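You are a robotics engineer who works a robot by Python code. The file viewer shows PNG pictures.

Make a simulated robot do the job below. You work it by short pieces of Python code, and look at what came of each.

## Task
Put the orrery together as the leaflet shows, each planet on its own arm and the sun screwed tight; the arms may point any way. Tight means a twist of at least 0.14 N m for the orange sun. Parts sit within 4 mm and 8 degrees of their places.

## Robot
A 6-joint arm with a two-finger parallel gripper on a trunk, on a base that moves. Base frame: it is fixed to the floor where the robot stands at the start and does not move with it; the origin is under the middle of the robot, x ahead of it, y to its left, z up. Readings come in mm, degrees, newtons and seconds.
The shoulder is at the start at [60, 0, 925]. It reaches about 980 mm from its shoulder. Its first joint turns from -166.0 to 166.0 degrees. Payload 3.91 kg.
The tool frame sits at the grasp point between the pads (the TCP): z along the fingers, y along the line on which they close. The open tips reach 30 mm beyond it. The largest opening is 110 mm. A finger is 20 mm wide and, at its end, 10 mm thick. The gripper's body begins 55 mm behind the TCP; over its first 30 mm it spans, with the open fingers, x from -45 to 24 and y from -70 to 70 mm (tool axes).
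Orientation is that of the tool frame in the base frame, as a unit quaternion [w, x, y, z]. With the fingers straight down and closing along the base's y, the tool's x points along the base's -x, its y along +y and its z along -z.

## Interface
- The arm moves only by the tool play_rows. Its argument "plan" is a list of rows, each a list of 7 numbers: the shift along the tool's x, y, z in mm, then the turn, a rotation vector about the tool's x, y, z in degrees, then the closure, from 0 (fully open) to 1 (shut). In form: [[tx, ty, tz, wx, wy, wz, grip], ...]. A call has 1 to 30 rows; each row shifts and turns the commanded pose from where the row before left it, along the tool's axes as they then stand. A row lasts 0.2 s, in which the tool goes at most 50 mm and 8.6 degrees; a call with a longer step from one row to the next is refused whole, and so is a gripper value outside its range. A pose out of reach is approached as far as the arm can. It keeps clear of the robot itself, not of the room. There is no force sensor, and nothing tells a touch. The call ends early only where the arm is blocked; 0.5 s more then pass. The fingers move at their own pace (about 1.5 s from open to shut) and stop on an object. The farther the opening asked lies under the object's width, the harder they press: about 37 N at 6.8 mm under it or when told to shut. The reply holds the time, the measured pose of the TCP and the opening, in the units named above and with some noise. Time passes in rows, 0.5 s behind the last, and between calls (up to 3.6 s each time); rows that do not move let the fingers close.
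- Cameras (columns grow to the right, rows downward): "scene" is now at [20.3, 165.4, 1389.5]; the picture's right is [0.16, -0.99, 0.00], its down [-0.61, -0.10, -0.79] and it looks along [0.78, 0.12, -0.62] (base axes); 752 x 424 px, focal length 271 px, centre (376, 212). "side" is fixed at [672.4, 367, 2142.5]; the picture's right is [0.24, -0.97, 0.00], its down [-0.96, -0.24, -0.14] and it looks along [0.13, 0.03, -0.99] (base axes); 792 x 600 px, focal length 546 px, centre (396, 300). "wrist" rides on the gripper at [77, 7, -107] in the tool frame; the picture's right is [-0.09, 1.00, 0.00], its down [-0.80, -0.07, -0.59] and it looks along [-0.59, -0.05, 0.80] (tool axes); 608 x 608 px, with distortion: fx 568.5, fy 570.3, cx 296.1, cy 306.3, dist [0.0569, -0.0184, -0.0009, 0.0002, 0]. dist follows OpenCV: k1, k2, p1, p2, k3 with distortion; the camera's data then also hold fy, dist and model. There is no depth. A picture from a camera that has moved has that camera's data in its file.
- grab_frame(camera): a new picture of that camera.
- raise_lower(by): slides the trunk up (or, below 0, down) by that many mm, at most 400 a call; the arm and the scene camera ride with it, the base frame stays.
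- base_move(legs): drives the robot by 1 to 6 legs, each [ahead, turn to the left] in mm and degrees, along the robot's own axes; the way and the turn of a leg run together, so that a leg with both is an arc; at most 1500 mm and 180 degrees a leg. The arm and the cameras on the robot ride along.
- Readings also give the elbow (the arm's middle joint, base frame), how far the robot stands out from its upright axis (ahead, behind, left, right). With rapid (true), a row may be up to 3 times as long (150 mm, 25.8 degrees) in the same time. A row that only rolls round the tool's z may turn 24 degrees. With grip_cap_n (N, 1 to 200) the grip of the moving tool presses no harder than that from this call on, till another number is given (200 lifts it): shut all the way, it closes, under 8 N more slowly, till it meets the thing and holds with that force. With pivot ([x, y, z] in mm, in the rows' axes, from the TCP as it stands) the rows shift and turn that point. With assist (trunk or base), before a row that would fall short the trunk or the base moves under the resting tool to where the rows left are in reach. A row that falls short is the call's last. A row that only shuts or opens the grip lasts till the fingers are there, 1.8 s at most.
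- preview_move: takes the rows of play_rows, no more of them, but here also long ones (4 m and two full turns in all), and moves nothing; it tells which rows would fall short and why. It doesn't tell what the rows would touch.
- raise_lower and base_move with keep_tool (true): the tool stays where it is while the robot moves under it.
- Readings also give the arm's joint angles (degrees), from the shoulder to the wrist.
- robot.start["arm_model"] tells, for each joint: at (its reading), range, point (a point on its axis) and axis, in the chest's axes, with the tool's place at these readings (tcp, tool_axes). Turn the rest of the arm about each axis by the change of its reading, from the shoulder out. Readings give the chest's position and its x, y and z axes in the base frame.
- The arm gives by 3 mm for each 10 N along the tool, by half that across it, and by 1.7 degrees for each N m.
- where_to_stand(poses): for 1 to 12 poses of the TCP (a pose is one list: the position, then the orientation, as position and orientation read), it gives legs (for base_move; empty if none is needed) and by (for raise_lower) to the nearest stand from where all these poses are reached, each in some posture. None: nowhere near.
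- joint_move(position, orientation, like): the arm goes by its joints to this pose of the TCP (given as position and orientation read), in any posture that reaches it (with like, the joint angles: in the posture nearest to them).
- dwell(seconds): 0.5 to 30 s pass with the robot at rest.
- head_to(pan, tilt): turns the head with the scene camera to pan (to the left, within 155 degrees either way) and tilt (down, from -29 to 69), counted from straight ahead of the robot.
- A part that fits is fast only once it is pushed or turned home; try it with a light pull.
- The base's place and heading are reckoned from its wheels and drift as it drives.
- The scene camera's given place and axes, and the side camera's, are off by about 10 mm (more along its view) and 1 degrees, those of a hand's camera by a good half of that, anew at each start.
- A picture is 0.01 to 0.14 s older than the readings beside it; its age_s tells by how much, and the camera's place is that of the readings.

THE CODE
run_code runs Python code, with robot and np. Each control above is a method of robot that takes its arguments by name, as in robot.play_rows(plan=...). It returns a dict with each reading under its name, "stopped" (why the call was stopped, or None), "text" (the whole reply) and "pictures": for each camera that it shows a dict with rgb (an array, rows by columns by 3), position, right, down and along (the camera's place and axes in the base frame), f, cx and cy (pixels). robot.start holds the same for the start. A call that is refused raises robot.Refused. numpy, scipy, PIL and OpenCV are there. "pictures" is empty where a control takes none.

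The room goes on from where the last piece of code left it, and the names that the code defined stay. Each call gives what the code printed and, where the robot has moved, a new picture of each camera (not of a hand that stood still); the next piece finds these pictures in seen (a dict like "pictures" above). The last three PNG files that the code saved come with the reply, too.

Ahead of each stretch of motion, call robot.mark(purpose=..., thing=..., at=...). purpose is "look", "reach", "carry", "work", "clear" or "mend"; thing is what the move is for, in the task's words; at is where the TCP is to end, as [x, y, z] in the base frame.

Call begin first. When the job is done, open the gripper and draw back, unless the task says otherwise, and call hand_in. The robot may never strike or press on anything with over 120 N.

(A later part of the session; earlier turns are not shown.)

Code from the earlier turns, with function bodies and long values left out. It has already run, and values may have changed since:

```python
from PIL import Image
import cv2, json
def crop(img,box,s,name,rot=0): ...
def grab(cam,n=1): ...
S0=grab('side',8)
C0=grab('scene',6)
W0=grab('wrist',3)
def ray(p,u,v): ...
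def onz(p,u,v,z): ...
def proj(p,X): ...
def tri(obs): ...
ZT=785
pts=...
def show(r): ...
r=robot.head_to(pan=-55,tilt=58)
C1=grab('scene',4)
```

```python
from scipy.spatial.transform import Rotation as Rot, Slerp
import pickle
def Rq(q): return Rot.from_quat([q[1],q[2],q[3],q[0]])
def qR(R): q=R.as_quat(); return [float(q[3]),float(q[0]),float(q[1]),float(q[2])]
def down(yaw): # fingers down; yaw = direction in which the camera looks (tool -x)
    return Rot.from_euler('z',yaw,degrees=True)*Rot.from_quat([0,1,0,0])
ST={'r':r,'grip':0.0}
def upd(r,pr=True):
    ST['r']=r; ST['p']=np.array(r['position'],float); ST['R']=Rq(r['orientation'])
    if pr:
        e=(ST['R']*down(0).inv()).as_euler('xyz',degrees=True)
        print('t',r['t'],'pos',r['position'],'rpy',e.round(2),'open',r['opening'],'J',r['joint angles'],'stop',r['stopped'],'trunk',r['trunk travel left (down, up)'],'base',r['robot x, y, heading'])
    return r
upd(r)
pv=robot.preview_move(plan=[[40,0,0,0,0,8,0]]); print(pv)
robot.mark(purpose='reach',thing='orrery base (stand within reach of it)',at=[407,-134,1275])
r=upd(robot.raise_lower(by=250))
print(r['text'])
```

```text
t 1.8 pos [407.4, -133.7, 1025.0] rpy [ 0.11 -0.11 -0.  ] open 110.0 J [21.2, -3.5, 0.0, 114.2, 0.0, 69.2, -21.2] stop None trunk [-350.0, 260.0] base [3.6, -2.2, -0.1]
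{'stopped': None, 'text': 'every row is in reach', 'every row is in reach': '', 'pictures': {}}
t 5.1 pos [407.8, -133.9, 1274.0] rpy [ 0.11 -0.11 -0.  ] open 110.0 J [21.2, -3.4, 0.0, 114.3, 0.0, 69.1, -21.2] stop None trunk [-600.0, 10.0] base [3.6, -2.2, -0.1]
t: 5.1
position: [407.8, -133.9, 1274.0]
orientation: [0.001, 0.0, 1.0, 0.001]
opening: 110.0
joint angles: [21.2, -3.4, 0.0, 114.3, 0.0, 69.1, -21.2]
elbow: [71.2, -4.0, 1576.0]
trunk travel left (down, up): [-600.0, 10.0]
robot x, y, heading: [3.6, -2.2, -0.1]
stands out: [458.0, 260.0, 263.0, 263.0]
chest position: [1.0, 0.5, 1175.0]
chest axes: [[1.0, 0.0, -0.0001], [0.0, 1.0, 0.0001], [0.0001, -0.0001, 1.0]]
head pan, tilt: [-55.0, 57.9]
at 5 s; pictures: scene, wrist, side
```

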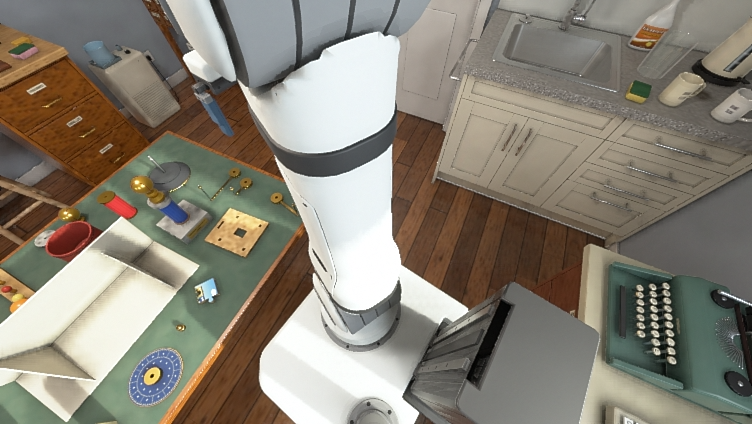

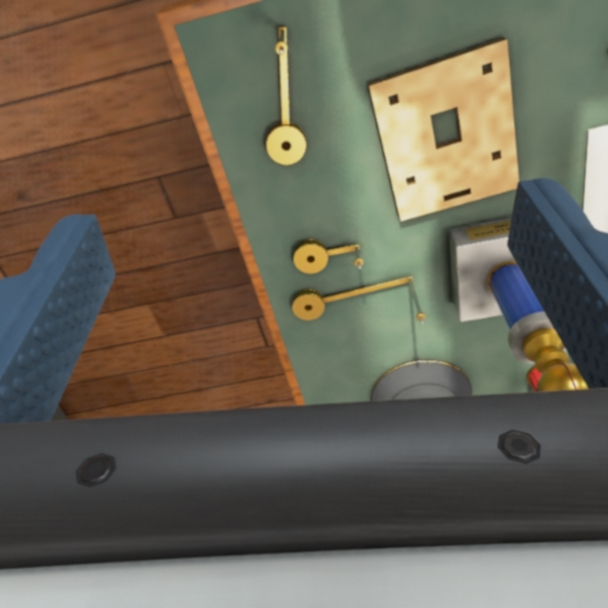

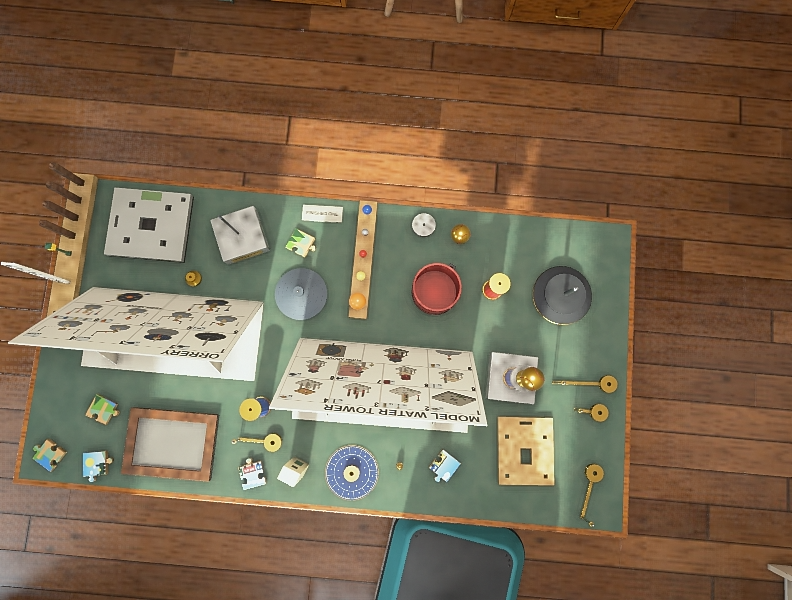

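```python
W1=grab('wrist',3); C2=grab('scene',3)
print('a2hub',tri([(W0,282,286),(W1,286.3,146)]))
print('corner',tri([(W0,107,121),(W1,175,25)]))
print('plate hole',tri([(W0,446,224),(W1,393.5,99.5)]))
robot.mark(purpose='reach',thing='orrery base (stand within reach of it)',at=[643,133,1274])
r=upd(robot.base_move(legs=[[30,24],[205,0]])); print(r['text'])
r=upd(robot.head_to(pan=-25,tilt=52))
```

```text
a2hub (array([ 538.58171291, -155.94219575,  828.03751794]), [0.1, 0.1])
corner (array([ 426.16938023, -243.54733812,  817.42484159]), [2.3, 2.3])
plate hole (array([505.49949477, -50.28969642, 821.77649087]), [1.2, 1.2])
t 8.6 pos [643.0, 133.6, 1275.6] rpy [-0.09  0.14 24.24] open 110.0 J [21.1, -3.5, 0.0, 114.1, 0.0, 69.4, -21.1] stop None trunk [-599.0, 11.0] base [213.3, 87.5, 24.1]
t: 8.6
position: [643.0, 133.6, 1275.6]
orientation: [-0.001, -0.21, 0.978, -0.001]
opening: 110.0
joint angles: [21.1, -3.5, 0.0, 114.1, 0.0, 69.4, -21.1]
elbow: [281.6, 115.9, 1572.9]
trunk travel left (down, up): [-599.0, 11.0]
robot x, y, heading: [213.3, 87.5, 24.1]
stands out: [460.0, 260.0, 263.0, 263.0]
chest position: [214.3, 89.3, 1173.4]
chest axes: [[0.9116, 0.4112, -0.0009], [-0.4112, 0.9116, 0.0], [0.0009, 0.0004, 1.0]]
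head pan, tilt: [-55.0, 57.9]
t 9.9 pos [641.0, 134.4, 1276.8] rpy [-1.100e-01  2.000e-02  2.424e+01] open 110.0 J [21.1, -3.5, 0.0, 114.1, 0.0, 69.4, -21.1] stop None trunk [-599.0, 11.0] base [213.3, 87.5, 24.1]
at 10 s; pictures: scene, wrist, side
```

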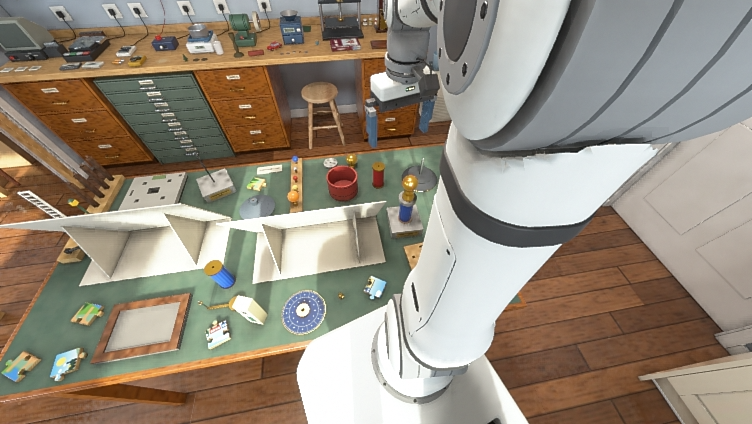

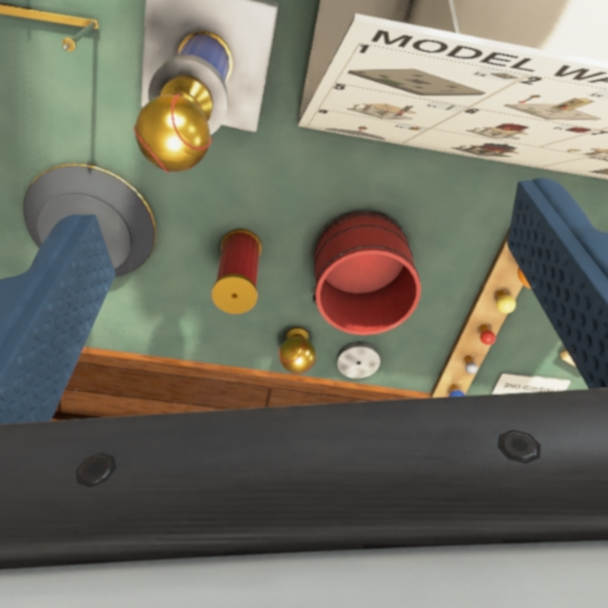

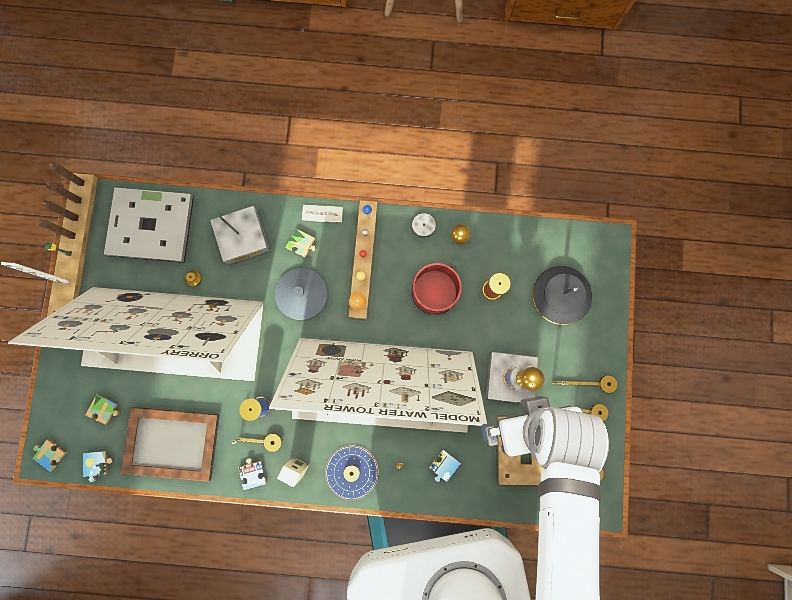

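```python
W2=grab('wrist',3); C3=grab('scene',3); S3=grab('side',3)
CMD={'p':np.array([642.0,134.0,1276.0]),'R':down(24.2),'g':0.0}
LOG=[]
def plan_path(wps,vmax=45.0,wmax=7.5,blend=60.0,g=None,gspan=(0,1),ease=2,start=None):
    """wps: list of (p,R or None). Smooth rounded path from the commanded pose; returns rows and poses."""
    p0,R0=(CMD['p'],CMD['R']) if start is None else start
    P=[np.array(p0,float)];Rs=[R0]
    for p,R in wps: P.append(np.array(p,float));Rs.append(Rs[-1] if R is None else R)
    n=len(P)-1
    L=[np.linalg.norm(P[i+1]-P[i]) for i in range(n)]
    bl=list(blend) if hasattr(blend,'__len__') else [blend]*(n-1)
    pts=[];par=[]
    a=0.0
    for i in range(n):
        if i<n-1:
            b=min(bl[i],0.5*L[i] if i>0 else 0.8*L[i],0.5*L[i+1] if i<n-2 else 0.8*L[i+1]); e=1-b/max(L[i],1e-9); a2=b/max(L[i+1],1e-9)
        else: e=1.0
        for t in np.linspace(a,e,60): pts.append(P[i]+t*(P[i+1]-P[i]));par.append(i+t)
        if i<n-1:
            A=P[i]+e*(P[i+1]-P[i]);B=P[i+1]+a2*(P[i+2]-P[i+1])
            for t in np.linspace(0,1,40)[1:-1]:
                pts.append((1-t)**2*A+2*t*(1-t)*P[i+1]+t*t*B);par.append((1-t)**2*(i+e)+2*t*(1-t)*(i+1)+t*t*(i+1+a2))
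            a=a2
    pts=np.array(pts);par=np.clip(np.array(par),0,n)
    sl=Slerp(np.arange(n+1),Rot.concatenate(Rs));RR=sl(par)
    dp=np.linalg.norm(np.diff(pts,axis=0),axis=1)/vmax
    da=np.degrees((RR[:-1].inv()*RR[1:]).magnitude())/wmax
    s=np.r_[0,np.cumsum(np.maximum(dp,da)+1e-9)]
    N=1
    while True:
        w=np.array([min(1,(k+1)/(ease+1),(N-k)/(ease+1)) for k in range(N)])
        if w.sum()>=s[-1]-1e-6: break
        N+=1
    ss=np.cumsum(w)/w.sum()*s[-1]
    rows=[];poses=[];pp,RP=P[0],Rs[0]
    g0=CMD['g'];g1=g0 if g is None else g
    for k,x in enumerate(ss):
        p=np.array([np.interp(x,s,pts[:,j]) for j in range(3)]);R=sl(float(np.clip(np.interp(x,s,par),0,n)))
        if k==N-1: p,R=P[-1],Rs[-1]
        gg=g1 if (k+1)/N>=gspan[0] else g0
        rows.append([float(v) for v in RP.inv().apply(p-pp)]+[float(v) for v in np.degrees((RP.inv()*R).as_rotvec())]+[float(gg)])
        poses.append((p,R));pp,RP=p,R
    return rows,poses
def go(wps,dry=False,kw=None,**k):
    rows,poses=plan_path(wps,**k)
    if dry:
        print(len(rows),'rows;',robot.preview_move(plan=rows[:30])['text']); return rows,poses
    for i in range(0,len(rows),30):
        r=robot.play_rows(plan=rows[i:i+30],**(kw or {}))
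        j=min(i+30,len(rows))-1
        CMD['p'],CMD['R']=poses[j];CMD['g']=rows[j][6]
        upd(r)
        err=ST['p']-CMD['p'];er=np.degrees((ST['R']*CMD['R'].inv()).as_rotvec())
        print('  rows',j+1,'cmd',CMD['p'].round(1),'err',err.round(1),er.round(2))
        LOG.append((CMD['p'].copy(),CMD['R'],r['position'],r['orientation'],r['joint angles'],r['chest position']))
        if r['stopped']: print(r['text']); break
    return r
FR={}
def snap(name,n=3):
    p=grab('wrist',n); p['tp']=ST['p'].copy();p['tR']=ST['R'];p['cp']=CMD['p'].copy();p['cR']=CMD['R'];p['open']=ST['r']['opening'];p['J']=ST['r']['joint angles'];p['chest']=ST['r']['chest position'];FR[name]=p
    return p
snap('w2')
print(robot.where_to_stand(poses=[[960,10,860]+qR(down(9)),[960,10,1100]+qR(down(9)),[430,408,830]+qR(down(60)),[446,617,820]+qR(down(70)),[775,-142,820]+qR(down(0))])['text'])
wp=[([880,0,1075],down(5))]
go(wp,dry=True)
robot.mark(purpose='look',thing='shaft of the orrery base',at=[880,0,1075])
r=go(wp); snap('s1');
```

```text
legs: [[0.0, -45.0], [106.1, 0.0], [0.0, 60.0]]
by: 0.0
10 rows; every row is in reach
t 12.5 pos [878.9, 1.7, 1076.2] rpy [-0.11  0.12  5.16] open 110.0 J [34.7, 41.0, 0.0, 82.1, -0.1, 57.0, -15.5] stop None trunk [-599.0, 11.0] base [213.3, 87.5, 24.1]
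  rows 10 cmd [ 880.    0. 1075.] err [-1.1  1.7  1.2] [-0.12  0.11  0.16]
at 13 s; pictures: scene, wrist, side
```

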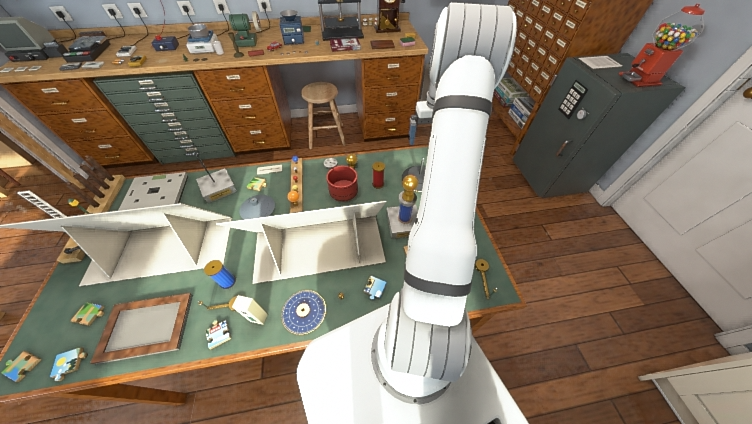

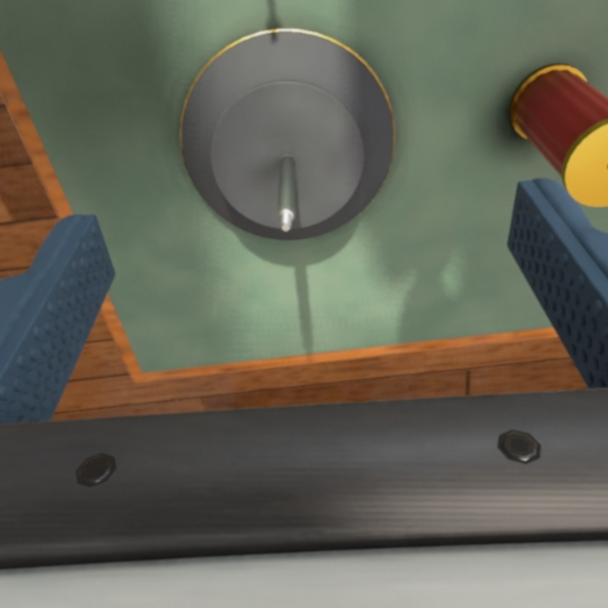

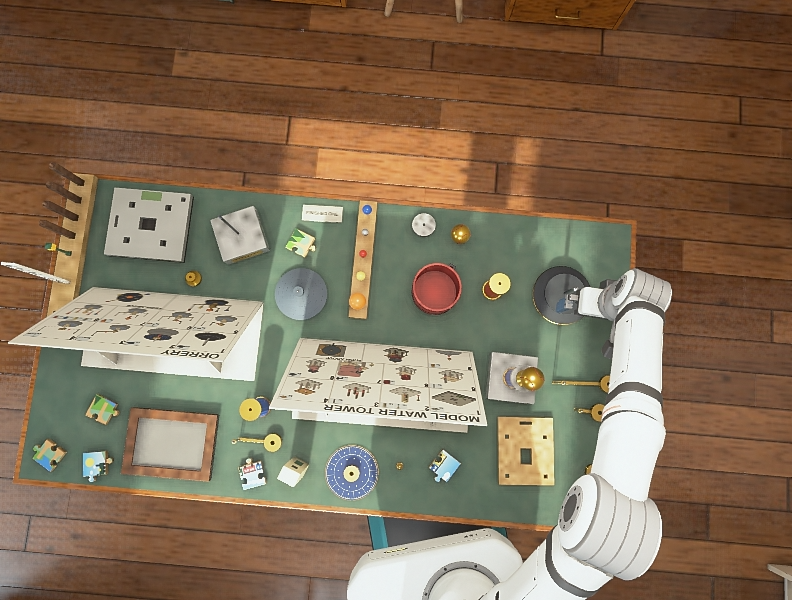

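```python
def zoom(img,c,h,s,name=None,marks=(),grid=10,gamma=1.0):
    u0,v0=int(c[0]-h[0]),int(c[1]-h[1]);w,hh=2*h[0],2*h[1]
    M=np.float32([[s,0,-(u0)*s],[0,s,-(v0)*s]])
    im=img.astype(np.float32)
    if gamma!=1: im=255*(im/255)**gamma
    out=cv2.warpAffine(im,M,(w*s,hh*s),flags=cv2.INTER_CUBIC).clip(0,255).astype(np.uint8)
    if grid:
        for u in range((u0//grid+1)*grid,u0+w,grid):
            x=(u-u0)*s;cv2.line(out,(x,0),(x,8),(255,0,255),1);cv2.putText(out,str(u),(x-12,22),0,0.42,(255,0,255),1,cv2.LINE_AA)
        for v in range((v0//grid+1)*grid,v0+hh,grid):
            y=(v-v0)*s;cv2.line(out,(0,y),(8,y),(255,0,255),1);cv2.putText(out,str(v),(10,y+4),0,0.42,(255,0,255),1,cv2.LINE_AA)
    for m in marks:
        m=np.atleast_2d(m)
        for u,v in m:
            cv2.circle(out,(int(round((u-u0)*s)),int(round((v-v0)*s))),2 if len(m)>5 else 3,(255,0,0) if len(m)>5 else (0,255,255),-1)
    if name: Image.fromarray(out).save(name)
    return out
zoom(FR['s1']['rgb'],(288,195),(40,50),10,'a.png')
print(tri([(FR['s1'],286.5,227),(S0,576,289)]),tri([(FR['s1'],288,160),(S0,565,293)]))
print('redcol',tri([(FR['s1'],607,167),(W2,234.5,296)]), 'table corner',tri([(FR['s1'],142,372),(S0,631,224.5)]))
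def pv(p,R):
    row=list(CMD['R'].inv().apply(np.array(p)-CMD['p']))+list(np.degrees((CMD['R'].inv()*R).as_rotvec()))+[CMD['g']]
    print(p,robot.preview_move(plan=[[float(x) for x in row]])['text'])
for p in ([960,10,860],[960,10,1000],[960,10,1100],[775,-142,820],[990,10,900]): pv(p,down(5))
pv([430,408,830],down(60));pv([446,617,820],down(70));pv([430,408,1150],down(60))
```

```text
(array([978.18678348,  -4.55743479, 852.37779315]), [3.6, 3.6]) (array([984.80996659,  -8.49496937, 734.82760327]), [1.5, 1.5])
redcol (array([922.52262128, 162.38158406, 891.66449816]), [1.9, 1.9]) table corner (array([1205.38045971, -149.49324498,  746.50112299]), [10.1, 10.1])
[960, 10, 860] every row is in reach
[960, 10, 1000] every row is in reach
[960, 10, 1100] every row is in reach
[775, -142, 820] every row is in reach
[990, 10, 900] every row is in reach
[430, 408, 830] every row is in reach
[446, 617, 820] every row is in reach
[430, 408, 1150] every row is in reach
at 13 s; pictures: scene, wrist, side, a.png
```

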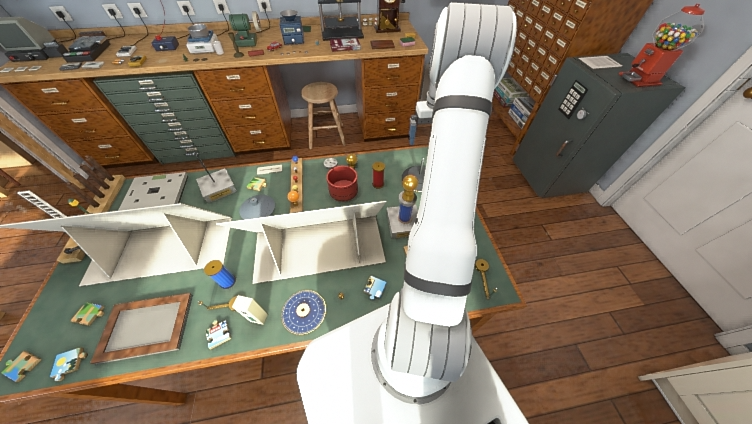

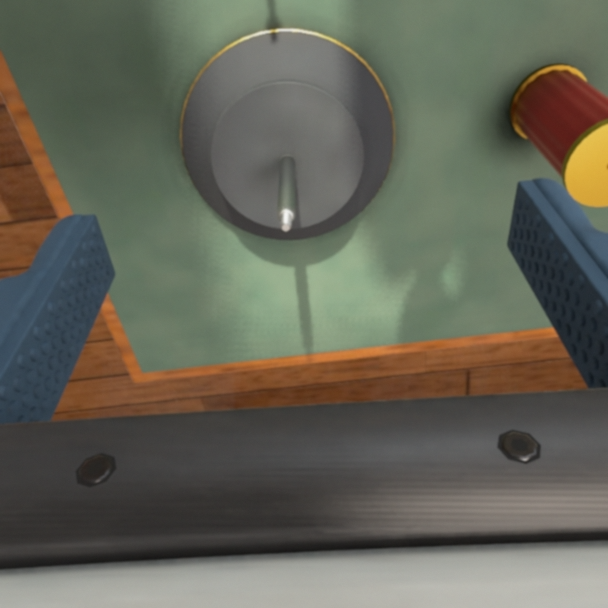

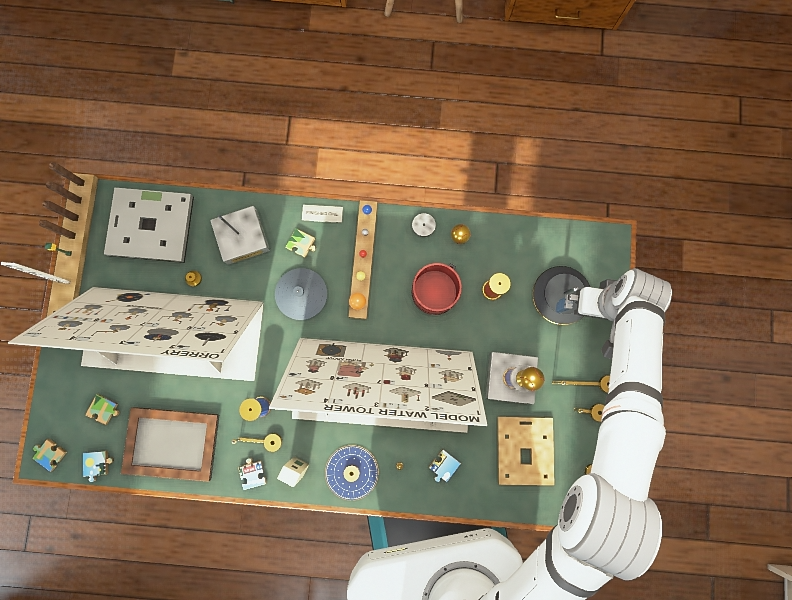

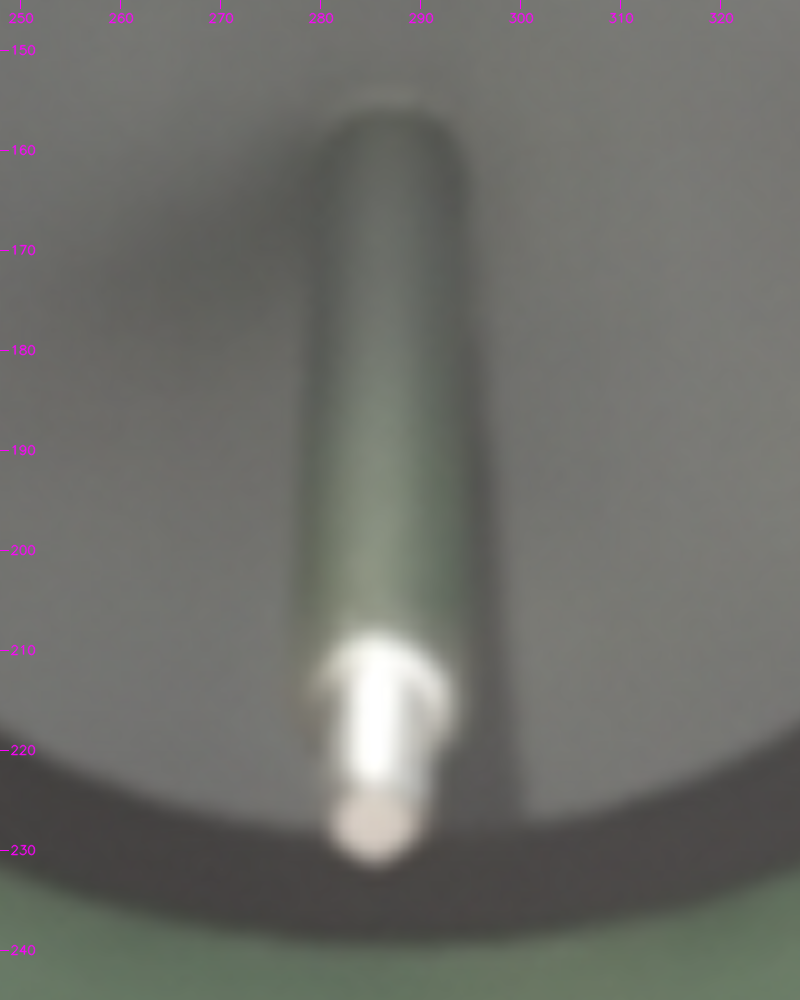

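```python
def camR(p): return np.stack([p['right'],p['down'],p['along']],1)
for nm,p,tp,tR in [('W0',W0,np.array([407.4,-133.7,1025.0]),Rq([0.001,0,1,0.001])),('W1',W1,np.array([407.8,-133.9,1274.0]),Rq([0.001,0,1,0.001]))]+[(k,f,f['tp'],f['tR']) for k,f in FR.items()]:
    print(nm,p['position'],tR.inv().apply(p['position']-tp).round(1),(tR.inv().as_matrix()@camR(p)).T.round(4).tolist())
print(seen['wrist']['position'],FR['s1']['position'],ST['r']['pictures'].keys(), ST['r']['pictures']['wrist']['position'] if 'wrist' in ST['r']['pictures'] else None)
zoom(W1['rgb'],(350,205),(220,205),3,'a.png',grid=20)
zoom(W2['rgb'],(304,205),(304,205),3,'b.png',grid=20)
zoom(S0['rgb'],(490,380),(160,170),5,'c.png',grid=20);
```

```text
W0 [ 329.9 -128.5 1133.7] [  77.3    5.4 -108.8] [[-0.0871, 0.9962, 0.0019], [-0.8013, -0.0688, -0.5943], [-0.5919, -0.0532, 0.8043]]
W1 [ 329.1 -127.7 1383.2] [  78.5    6.4 -109.3] [[-0.088, 0.9961, 0.0021], [-0.8025, -0.0696, -0.5926], [-0.5902, -0.0538, 0.8055]]
w2 [ 567.9  107.  1384.2] [  77.9    4.8 -107.4] [[-0.086, 0.9963, -0.0025], [-0.8006, -0.0707, -0.5949], [-0.5928, -0.0491, 0.8038]]
s1 [ 8.0160e+02 -9.0000e-01  1.1824e+03] [  77.4    4.2 -106. ] [[-0.0873, 0.9962, -0.0007], [-0.8002, -0.0706, -0.5955], [-0.5933, -0.0514, 0.8034]]
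[ 8.0160e+02 -9.0000e-01  1.1824e+03] [ 8.0160e+02 -9.0000e-01  1.1824e+03] dict_keys([]) None
at 13 s; pictures: a.png, b.png, c.png
```

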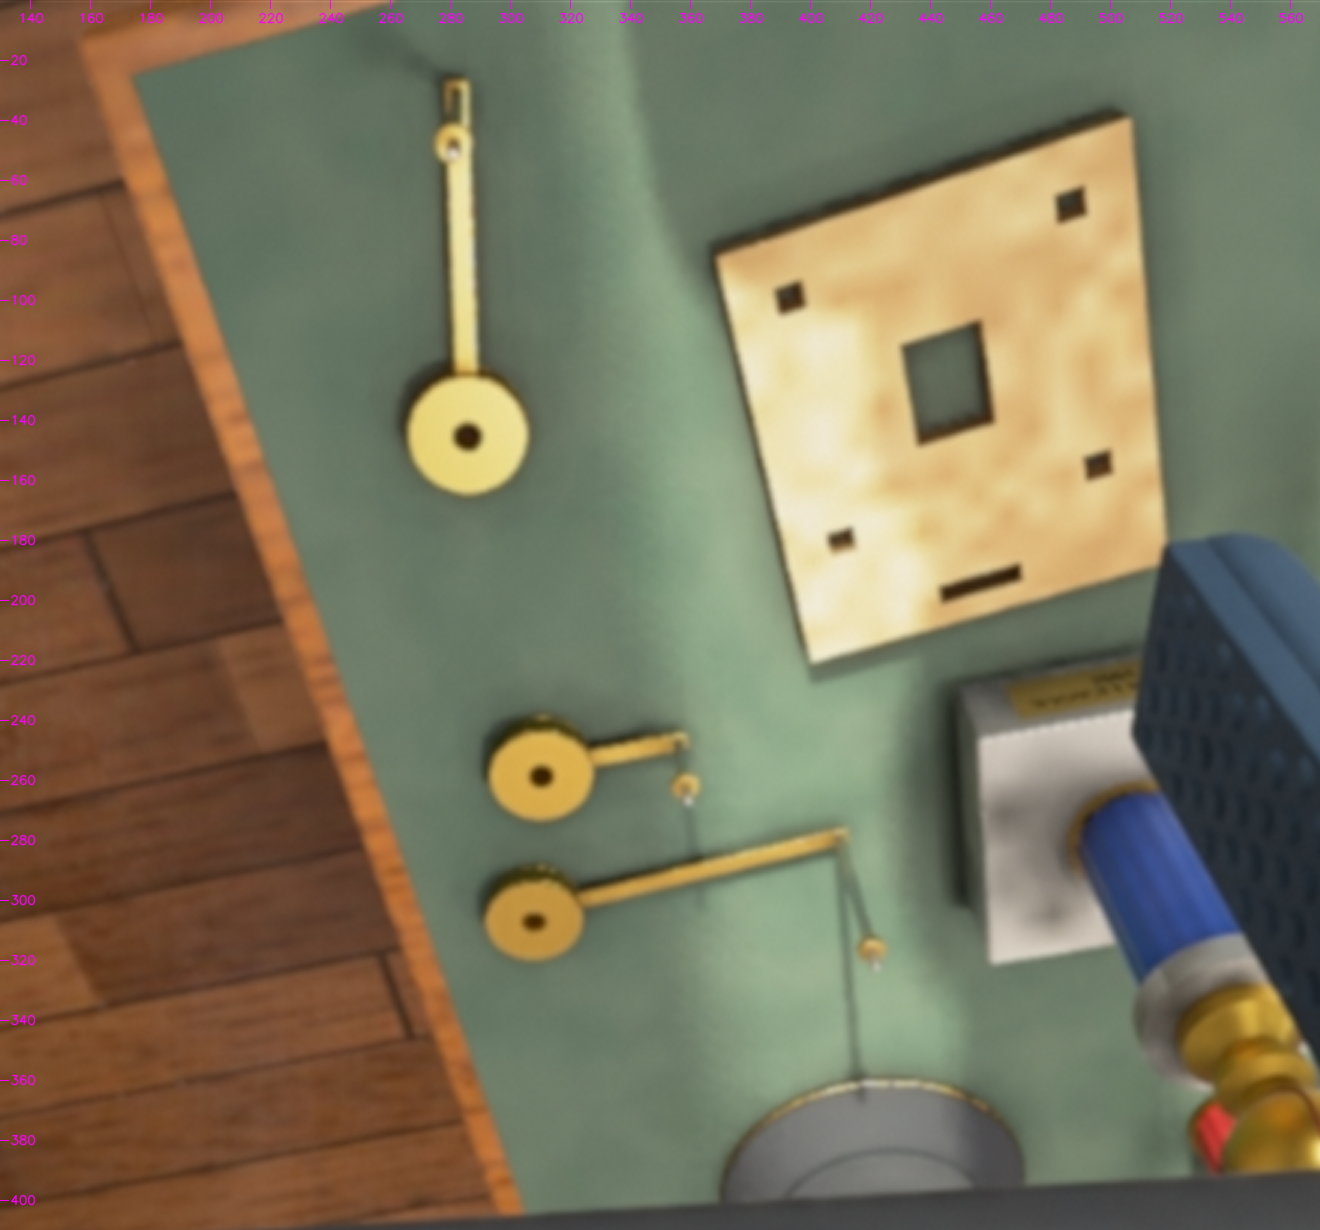

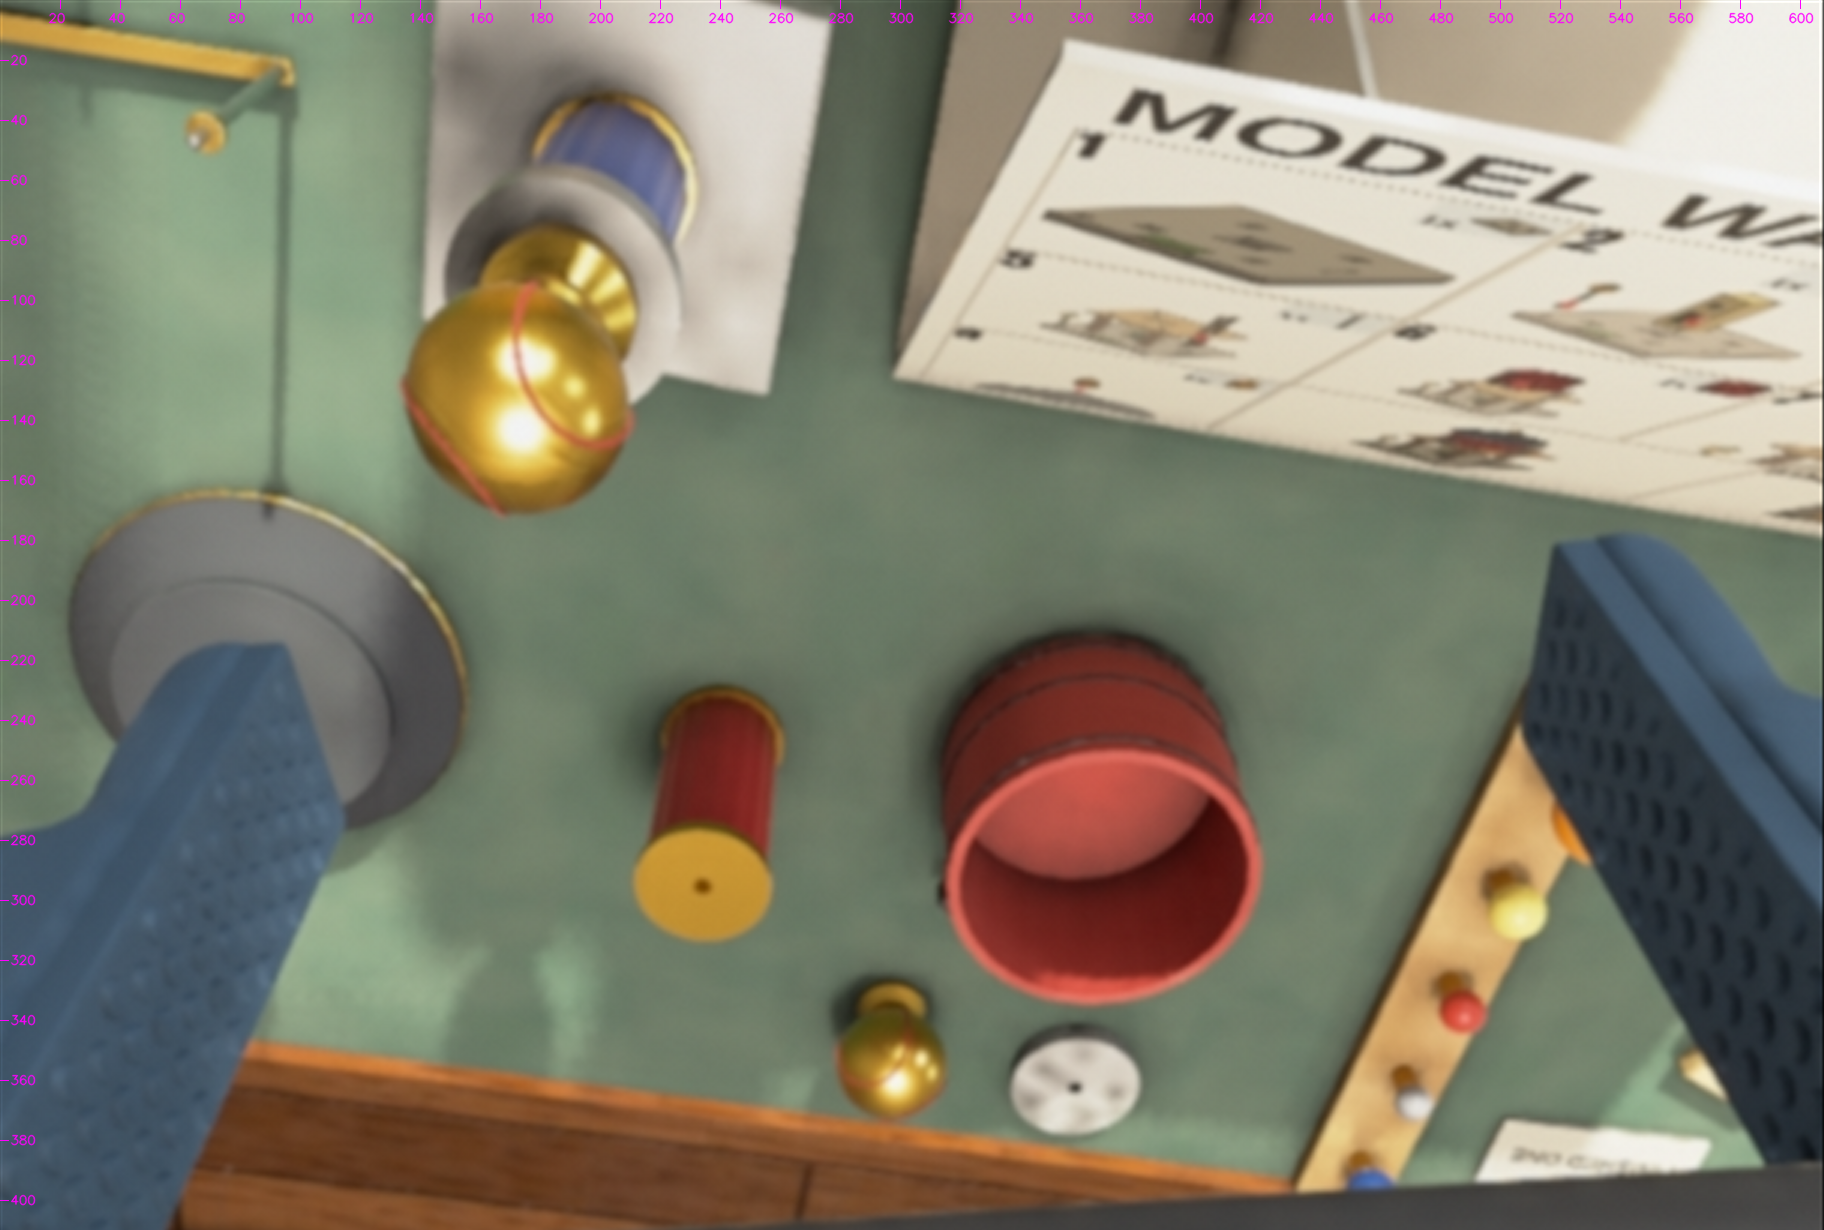

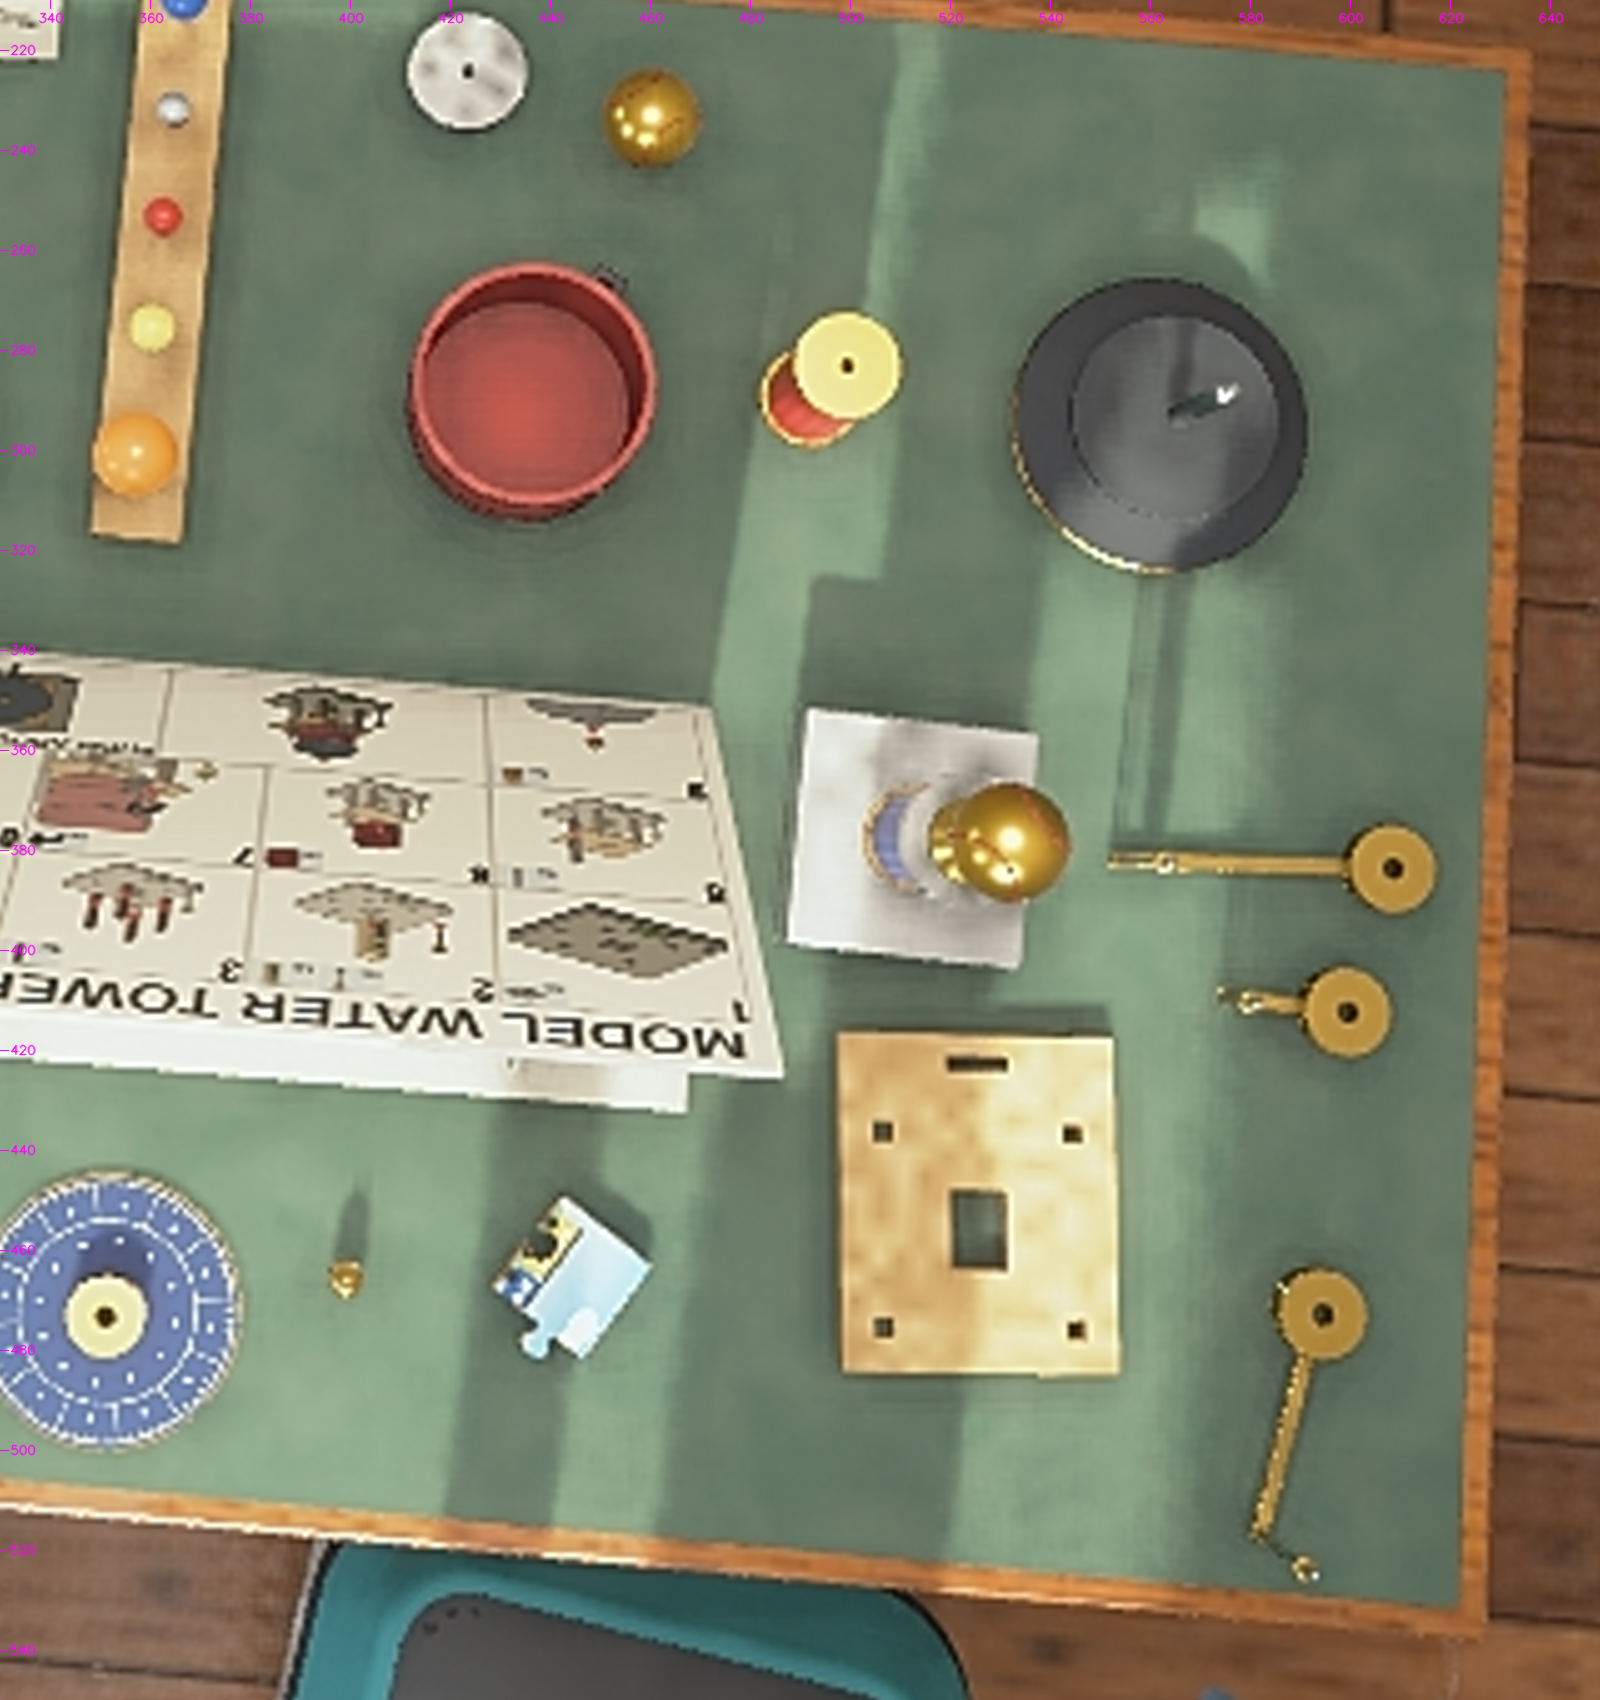

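```python
from scipy.optimize import least_squares
CAMS={'S0':(S0,'side',0),'C0':(C0,'scene',0),'W0':(W0,'wrist',0),'W1':(W1,'wrist',0),'w2':(FR['w2'],'wrist',1),'s1':(FR['s1'],'wrist',1)}
OBS={
'W1':dict(a2hub=(285.7,145.3),a2pin=(281,50.7),a4hub=(310.3,258.7),a1hub=(308,307.3),a4pin=(359.3,266.7),a1pin=(422,321.7),fNR=(174.3,25),p_nr=(369,85.3),p_nl=(507,39.3),p_fr=(400.7,221),h_nr=(393.3,99),h_nl=(487,68),h_fr=(410.3,179.7),h_fl=(496,155),slot=(457,194.3),m_nr=(456.3,246),m_fr=(460,321.3)),
'w2':dict(a1pin=(65.3,46.3),m_fl=(256,131.3),l_tr=(355.3,14),l_br=(298,125.7),redcol=(234.3,295.3),mdisc=(358.3,362.3),tball=(172.7,132.3),sball=(297,354),yel=(506,304.3),red=(487.7,337.3),grey=(471.3,368)),
'S0':dict(a2hub=(594.6,473),a2pin=(592.8,525),a4hub=(599.6,412.4),a1hub=(608.6,383.6),a1pin=(564.4,382.4),a4pin=(581.6,410.4),fNR=(621.4,532),fFR=(631,224.4),p_nr=(554,484.6),p_nl=(498.6,484.4),p_fr=(552.4,417.6),p_fl=(497.8,416.8),h_nr=(545.2,475.8),h_nl=(506.8,475.4),h_fr=(544.4,436.8),h_fl=(506.6,436.4),slot=(525.4,422.6),m_nr=(533.6,403.6),m_fr=(537.6,356.8),m_fl=(491.8,351.8),m_nl=(487.4,398.2),l_tr=(486.8,425.4),l_br=(472.4,351.2),redcol=(499.4,283),mdisc=(423.6,224.2),tball=(532.4,378.4),sball=(460.4,233.4),yel=(360.4,275.4),red=(362.6,253.2),grey=(364.6,231.6),dial=(351,473.2),tip=(576.6,287.8),foot=(565,292.6),bluecol=(249.9,409.1),a3pin=(233.5,441.3),l_tl=(270,409)),
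's1':dict(tip=(285.4,227.3),foot=(287.3,163),redcol=(607.5,166.5),fFR=(142,372)),
'W0':dict(a2hub=(281.8,285.4),a2pin=(271.2,185),fNR=(106,120.5),p_nr=(409,200),p_fr=(447,374),h_nr=(446,224),h_fr=(465,327),h_nl=(596,183),slot=(532,344)),
'C0':dict(a2hub=(523.2,264.8),a4hub=(505.7,229.5),a1hub=(503.2,215.2),a2pin=(542.7,281.8),a1pin=(469.8,197.7),a4pin=(490.3,221.5),tip=(458.2,157.8),foot=(454.3,176.7),tball=(442.7,160),fNR=(576.3,312.3),fFR=(479.2,160.8),p_nr=(493.5,277.2),p_nl=(443.8,280),p_fr=(472.5,235.3),p_fl=(430.2,238),h_nr=(483.2,271.2),h_nl=(449.5,273.2),h_fr=(471,246.5),h_fl=(440.7,248.2),slot=(452.3,239.5),m_fl=(415,199.7),m_fr=(448.2,200.3),m_nr=(454.3,221.5),m_nl=(418.2,221.2),l_tr=(416,161.5),l_br=(402.7,209.2),dial=(307.7,280),bluecol=(226.2,220.2),a3pin=(202,251.5),l_tl=(238.2,161.5))}
SAMEZ=[['a2hub','a4hub','a1hub'],['fNR','fFR'],['p_nr','p_nl','p_fr','p_fl'],['h_nr','h_nl','h_fr','h_fl'],['m_nr','m_fr','m_fl','m_nl'],['l_tr','l_tl']]
SAMEXY=[['tip','foot']]
def orth(M):
    U,_,V=np.linalg.svd(M);return U@V
def adj(p,e,n=None,d=None):
    R=orth(camR(p));o=np.array(p['position'],float)
    o=o+R@e[:3];R=R@Rot.from_rotvec(np.radians(e[3:])).as_matrix()
    if n is not None: o=o+n[:3];R=Rot.from_rotvec(np.radians(n[3:])).as_matrix()@R
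    if d is not None:
        Q=Rot.from_euler('z',d[2],degrees=True).as_matrix();c=np.array([600,200,0.]);o=Q@(o-c)+c+np.array([d[0],d[1],0]);R=Q@R
    q=dict(p);q['position']=o;q['right'],q['down'],q['along']=R.T;return q
PT={};CAL={}
def BA(ref=1,verbose=True,nz=(0.5,0.07)):
    names=sorted({k for o in OBS.values() for k in o if sum(k in oo for oo in OBS.values())>1})
    cn=list(OBS);stands=sorted({CAMS[c][2] for c in cn}-{ref})
    X0=np.array([PT[k] if k in PT else tri([(CAMS[c][0],*OBS[c][k]) for c in cn if k in OBS[c]])[0] for k in names])
    ix={k:i for i,k in enumerate(names)}
    def un(x):
        E=dict(wrist=x[:6],side=x[6:12],scene=x[12:18]);i=18
        D={s:x[i+3*j:i+3*j+3] for j,s in enumerate(stands)};i+=3*len(stands)
        N={c:x[i+6*j:i+6*j+6] for j,c in enumerate(cn)};i+=6*len(cn)
        return E,D,N,x[i:].reshape(-1,3)
    def cams(x):
        E,D,N,X=un(x);return {c:adj(CAMS[c][0],E[CAMS[c][1]],N[c],D.get(CAMS[c][2])) for c in cn}
    def f(x,det=False):
        E,D,N,X=un(x);cs=cams(x);res=[];dd={}
        for c in cn:
            ks=[k for k in OBS[c] if k in ix]
            e=proj(cs[c],X[[ix[k] for k in ks]])-np.array([OBS[c][k] for k in ks]);res.append(e.ravel()/(0.6 if CAMS[c][1]=='wrist' else 0.4));dd[c]=dict(zip(ks,e))
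        if det: return dd
        res+= [E['wrist']/[4,4,6,.5,.5,.5],E['side']/[8,8,20,.8,.8,.8],E['scene']/[8,8,20,.8,.8,.8]]
        res+=[d/[6,6,.5] for d in D.values()]+[n/([nz[0]]*3+[nz[1]]*3) for n in N.values()]
        for g in SAMEZ:
            z=np.array([X[ix[k],2] for k in g if k in ix]);res.append((z-z.mean())/0.4)
        for g in SAMEXY:
            z=np.array([X[ix[k],:2] for k in g if k in ix]);res.append((z-z.mean(0)).ravel()/0.3)
        return np.concatenate(res)
    x0=np.r_[np.zeros(18+3*len(stands)+6*len(cn)),X0.ravel()]
    s=least_squares(f,x0,loss='soft_l1',f_scale=2.0,x_scale='jac')
    E,D,N,X=un(s.x);sd=np.sqrt(np.diag(np.linalg.inv(s.jac.T@s.jac)));sE,sD,sN,sX=un(sd)
    CAL.update(E=E,D=D,N=N,cams=cams(s.x));PT.update(zip(names,X));CAL['sX']=dict(zip(names,sX))
    if verbose:
        for k in E: print(k,E[k].round(2),'+-',sE[k].round(2))
        print('drift',{k:v.round(2) for k,v in D.items()})
        for c,d in f(s.x,True).items(): print(c,'rms',np.sqrt(np.mean(np.square(list(d.values())))).round(2),N[c].round(2),{k:v.round(1).tolist() for k,v in d.items() if np.abs(v).max()>1.3})
    return s
s=BA()
for k in PT: print(k,PT[k].round(1),CAL['sX'][k].round(1))
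```

```text
wrist [ 1.65  2.25 -0.3  -1.03 -0.04  0.06] +- [2.97 3.3  4.81 0.14 0.2  0.21]
side [ 5.76  5.55 -1.87 -0.14  0.27 -0.06] +- [5.16 5.47 5.82 0.21 0.19 0.27]
scene [-6.53  5.67  8.16 -0.54  0.82 -0.07] +- [3.51 4.22 5.   0.17 0.26 0.2 ]
drift {0: array([-0.92, -3.25, -0.55])}
W1 rms 0.31 [ 0.29 -0.05  0.11  0.   -0.06  0.03] {}
w2 rms 0.19 [-0.06 -0.02 -0.14 -0.02  0.03  0.  ] {}
S0 rms 0.21 [-0.01 -0.03 -0.   -0.    0.    0.  ] {}
s1 rms 0.15 [ 0.06  0.04  0.1   0.01 -0.02  0.  ] {}
W0 rms 0.95 [-0.27  0.03 -0.04 -0.    0.02 -0.03] {'p_nr': [-0.0, 3.9]}
C0 rms 0.27 [-0.01  0.02 -0.02 -0.    0.   -0.  ] {}
a1hub [ 767.8 -154.6  812.8] [3.5 3.1 5.3]
a1pin [741.1 -26.5 890. ] [3.5 3.1 5.3]
a2hub [ 554.7 -159.9  812.9] [3.3 3.1 5.3]
a2pin [ 448.9 -151.6  877.4] [3.3 3.2 5.2]
a3pin [436.4 677.6 859.9] [5.4 4.4 5.7]
a4hub [ 695.5 -145.8  812.8] [3.4 3.1 5.3]
a4pin [689.9 -90.7 845.5] [3.5 3.1 5.4]
bluecol [520.3 650.1 898.1] [5.2 4.3 5.6]
dial [421.8 399.4 814.2] [4.5 3.7 5.6]
fFR [1175.8 -142.9  799. ] [4.6 3.9 5.5]
fNR [ 436.1 -251.4  799. ] [3.3 3.3 5.5]
foot [956.1  -5.1 832.2] [3.9 3.3 5.8]
grey [993.4 506.4 827.8] [5.3 4.4 6.1]
h_fl [589.1  58.7 808.9] [3.6 3.1 5.2]
h_fr [608.5 -29.5 808.9] [3.5 3.  5.2]
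h_nl [500.8  39.8 808.9] [3.5 3.1 5.2]
h_nr [520.1 -48.9 808.8] [3.4 3.1 5.2]
l_br [769.2 181.  799.8] [4.  3.3 5.8]
l_tl [ 548.9  573.9 1066.6] [4.8 3.9 5.1]
l_tr [ 615.9  157.2 1066.5] [3.5 3.  5.1]
m_fl [775.3 140.  838. ] [3.8 3.2 5.3]
m_fr [788.8  30.7 838. ] [3.7 3.2 5.3]
m_nl [666.  127.5 837.9] [3.8 3.2 5.3]
m_nr [679.   18.4 838. ] [3.6 3.1 5.3]
mdisc [1051.4  369.   807.1] [5.1 4.1 6.2]
p_fl [628.7  88.3 807.6] [3.7 3.2 5.3]
p_fr [657.7 -39.4 807.7] [3.5 3.1 5.3]
p_nl [477.2  55.2 807.7] [3.6 3.1 5.3]
p_nr [503.8 -72.7 807.5] [3.4 3.1 5.3]
red [938.8 498.4 828.3] [5.1 4.3 6.1]
redcol [931.1 165.6 895.8] [4.1 3.4 5.3]
sball [1041.9  275.5  833.9] [4.8 3.9 6. ]
slot [630.8  21.8 808.6] [3.6 3.1 5.3]
tball [ 726.2   78.5 1018.4] [3.5 3.  5.2]
tip [956.1  -5.1 915.1] [3.9 3.2 5.4]
yel [883.5 489.9 830.9] [5.  4.2 6.1]
at 13 s; pictures: none, as the robot has not moved
```

```python
a=zoom(FR['s1']['rgb'],(95,245),(45,50),8,gamma=0.7);b=zoom(FR['s1']['rgb'],(530,212),(45,50),8,gamma=0.7)
Image.fromarray(np.hstack([a,b])).save('a.png')
a=zoom(W0['rgb'],(95,245),(45,50),8,gamma=0.7);b=zoom(W0['rgb'],(530,212),(45,50),8,gamma=0.7)
Image.fromarray(np.hstack([a,b])).save('b.png')
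c5,s5=np.cos(np.radians(5)),np.sin(np.radians(5));ta=np.radians(36.46)
RN=np.array([[-s5,c5,0],[-np.cos(ta)*c5,-np.cos(ta)*s5,-np.sin(ta)],[-np.sin(ta)*c5,-np.sin(ta)*s5,np.cos(ta)]]).T
TN=np.array([77.2,6.75,-107.3])
def toolcam(e=None):
    p={k:W0[k] for k in('f','fy','cx','cy','dist')};p['position']=TN;p['right'],p['down'],p['along']=RN.T
    return adj(p,CAL['E']['wrist'] if e is None else e)
print(proj(toolcam(),[[10,-55,30],[-10,-55,30],[10,55,30],[-10,55,30]]))
```

```text
[[ 81.78197068 199.64598825]
 [104.20658375 262.64581184]
 [500.15295653 165.02825577]
 [490.42282702 233.13183531]]
at 13 s; pictures: a.png, b.png
```

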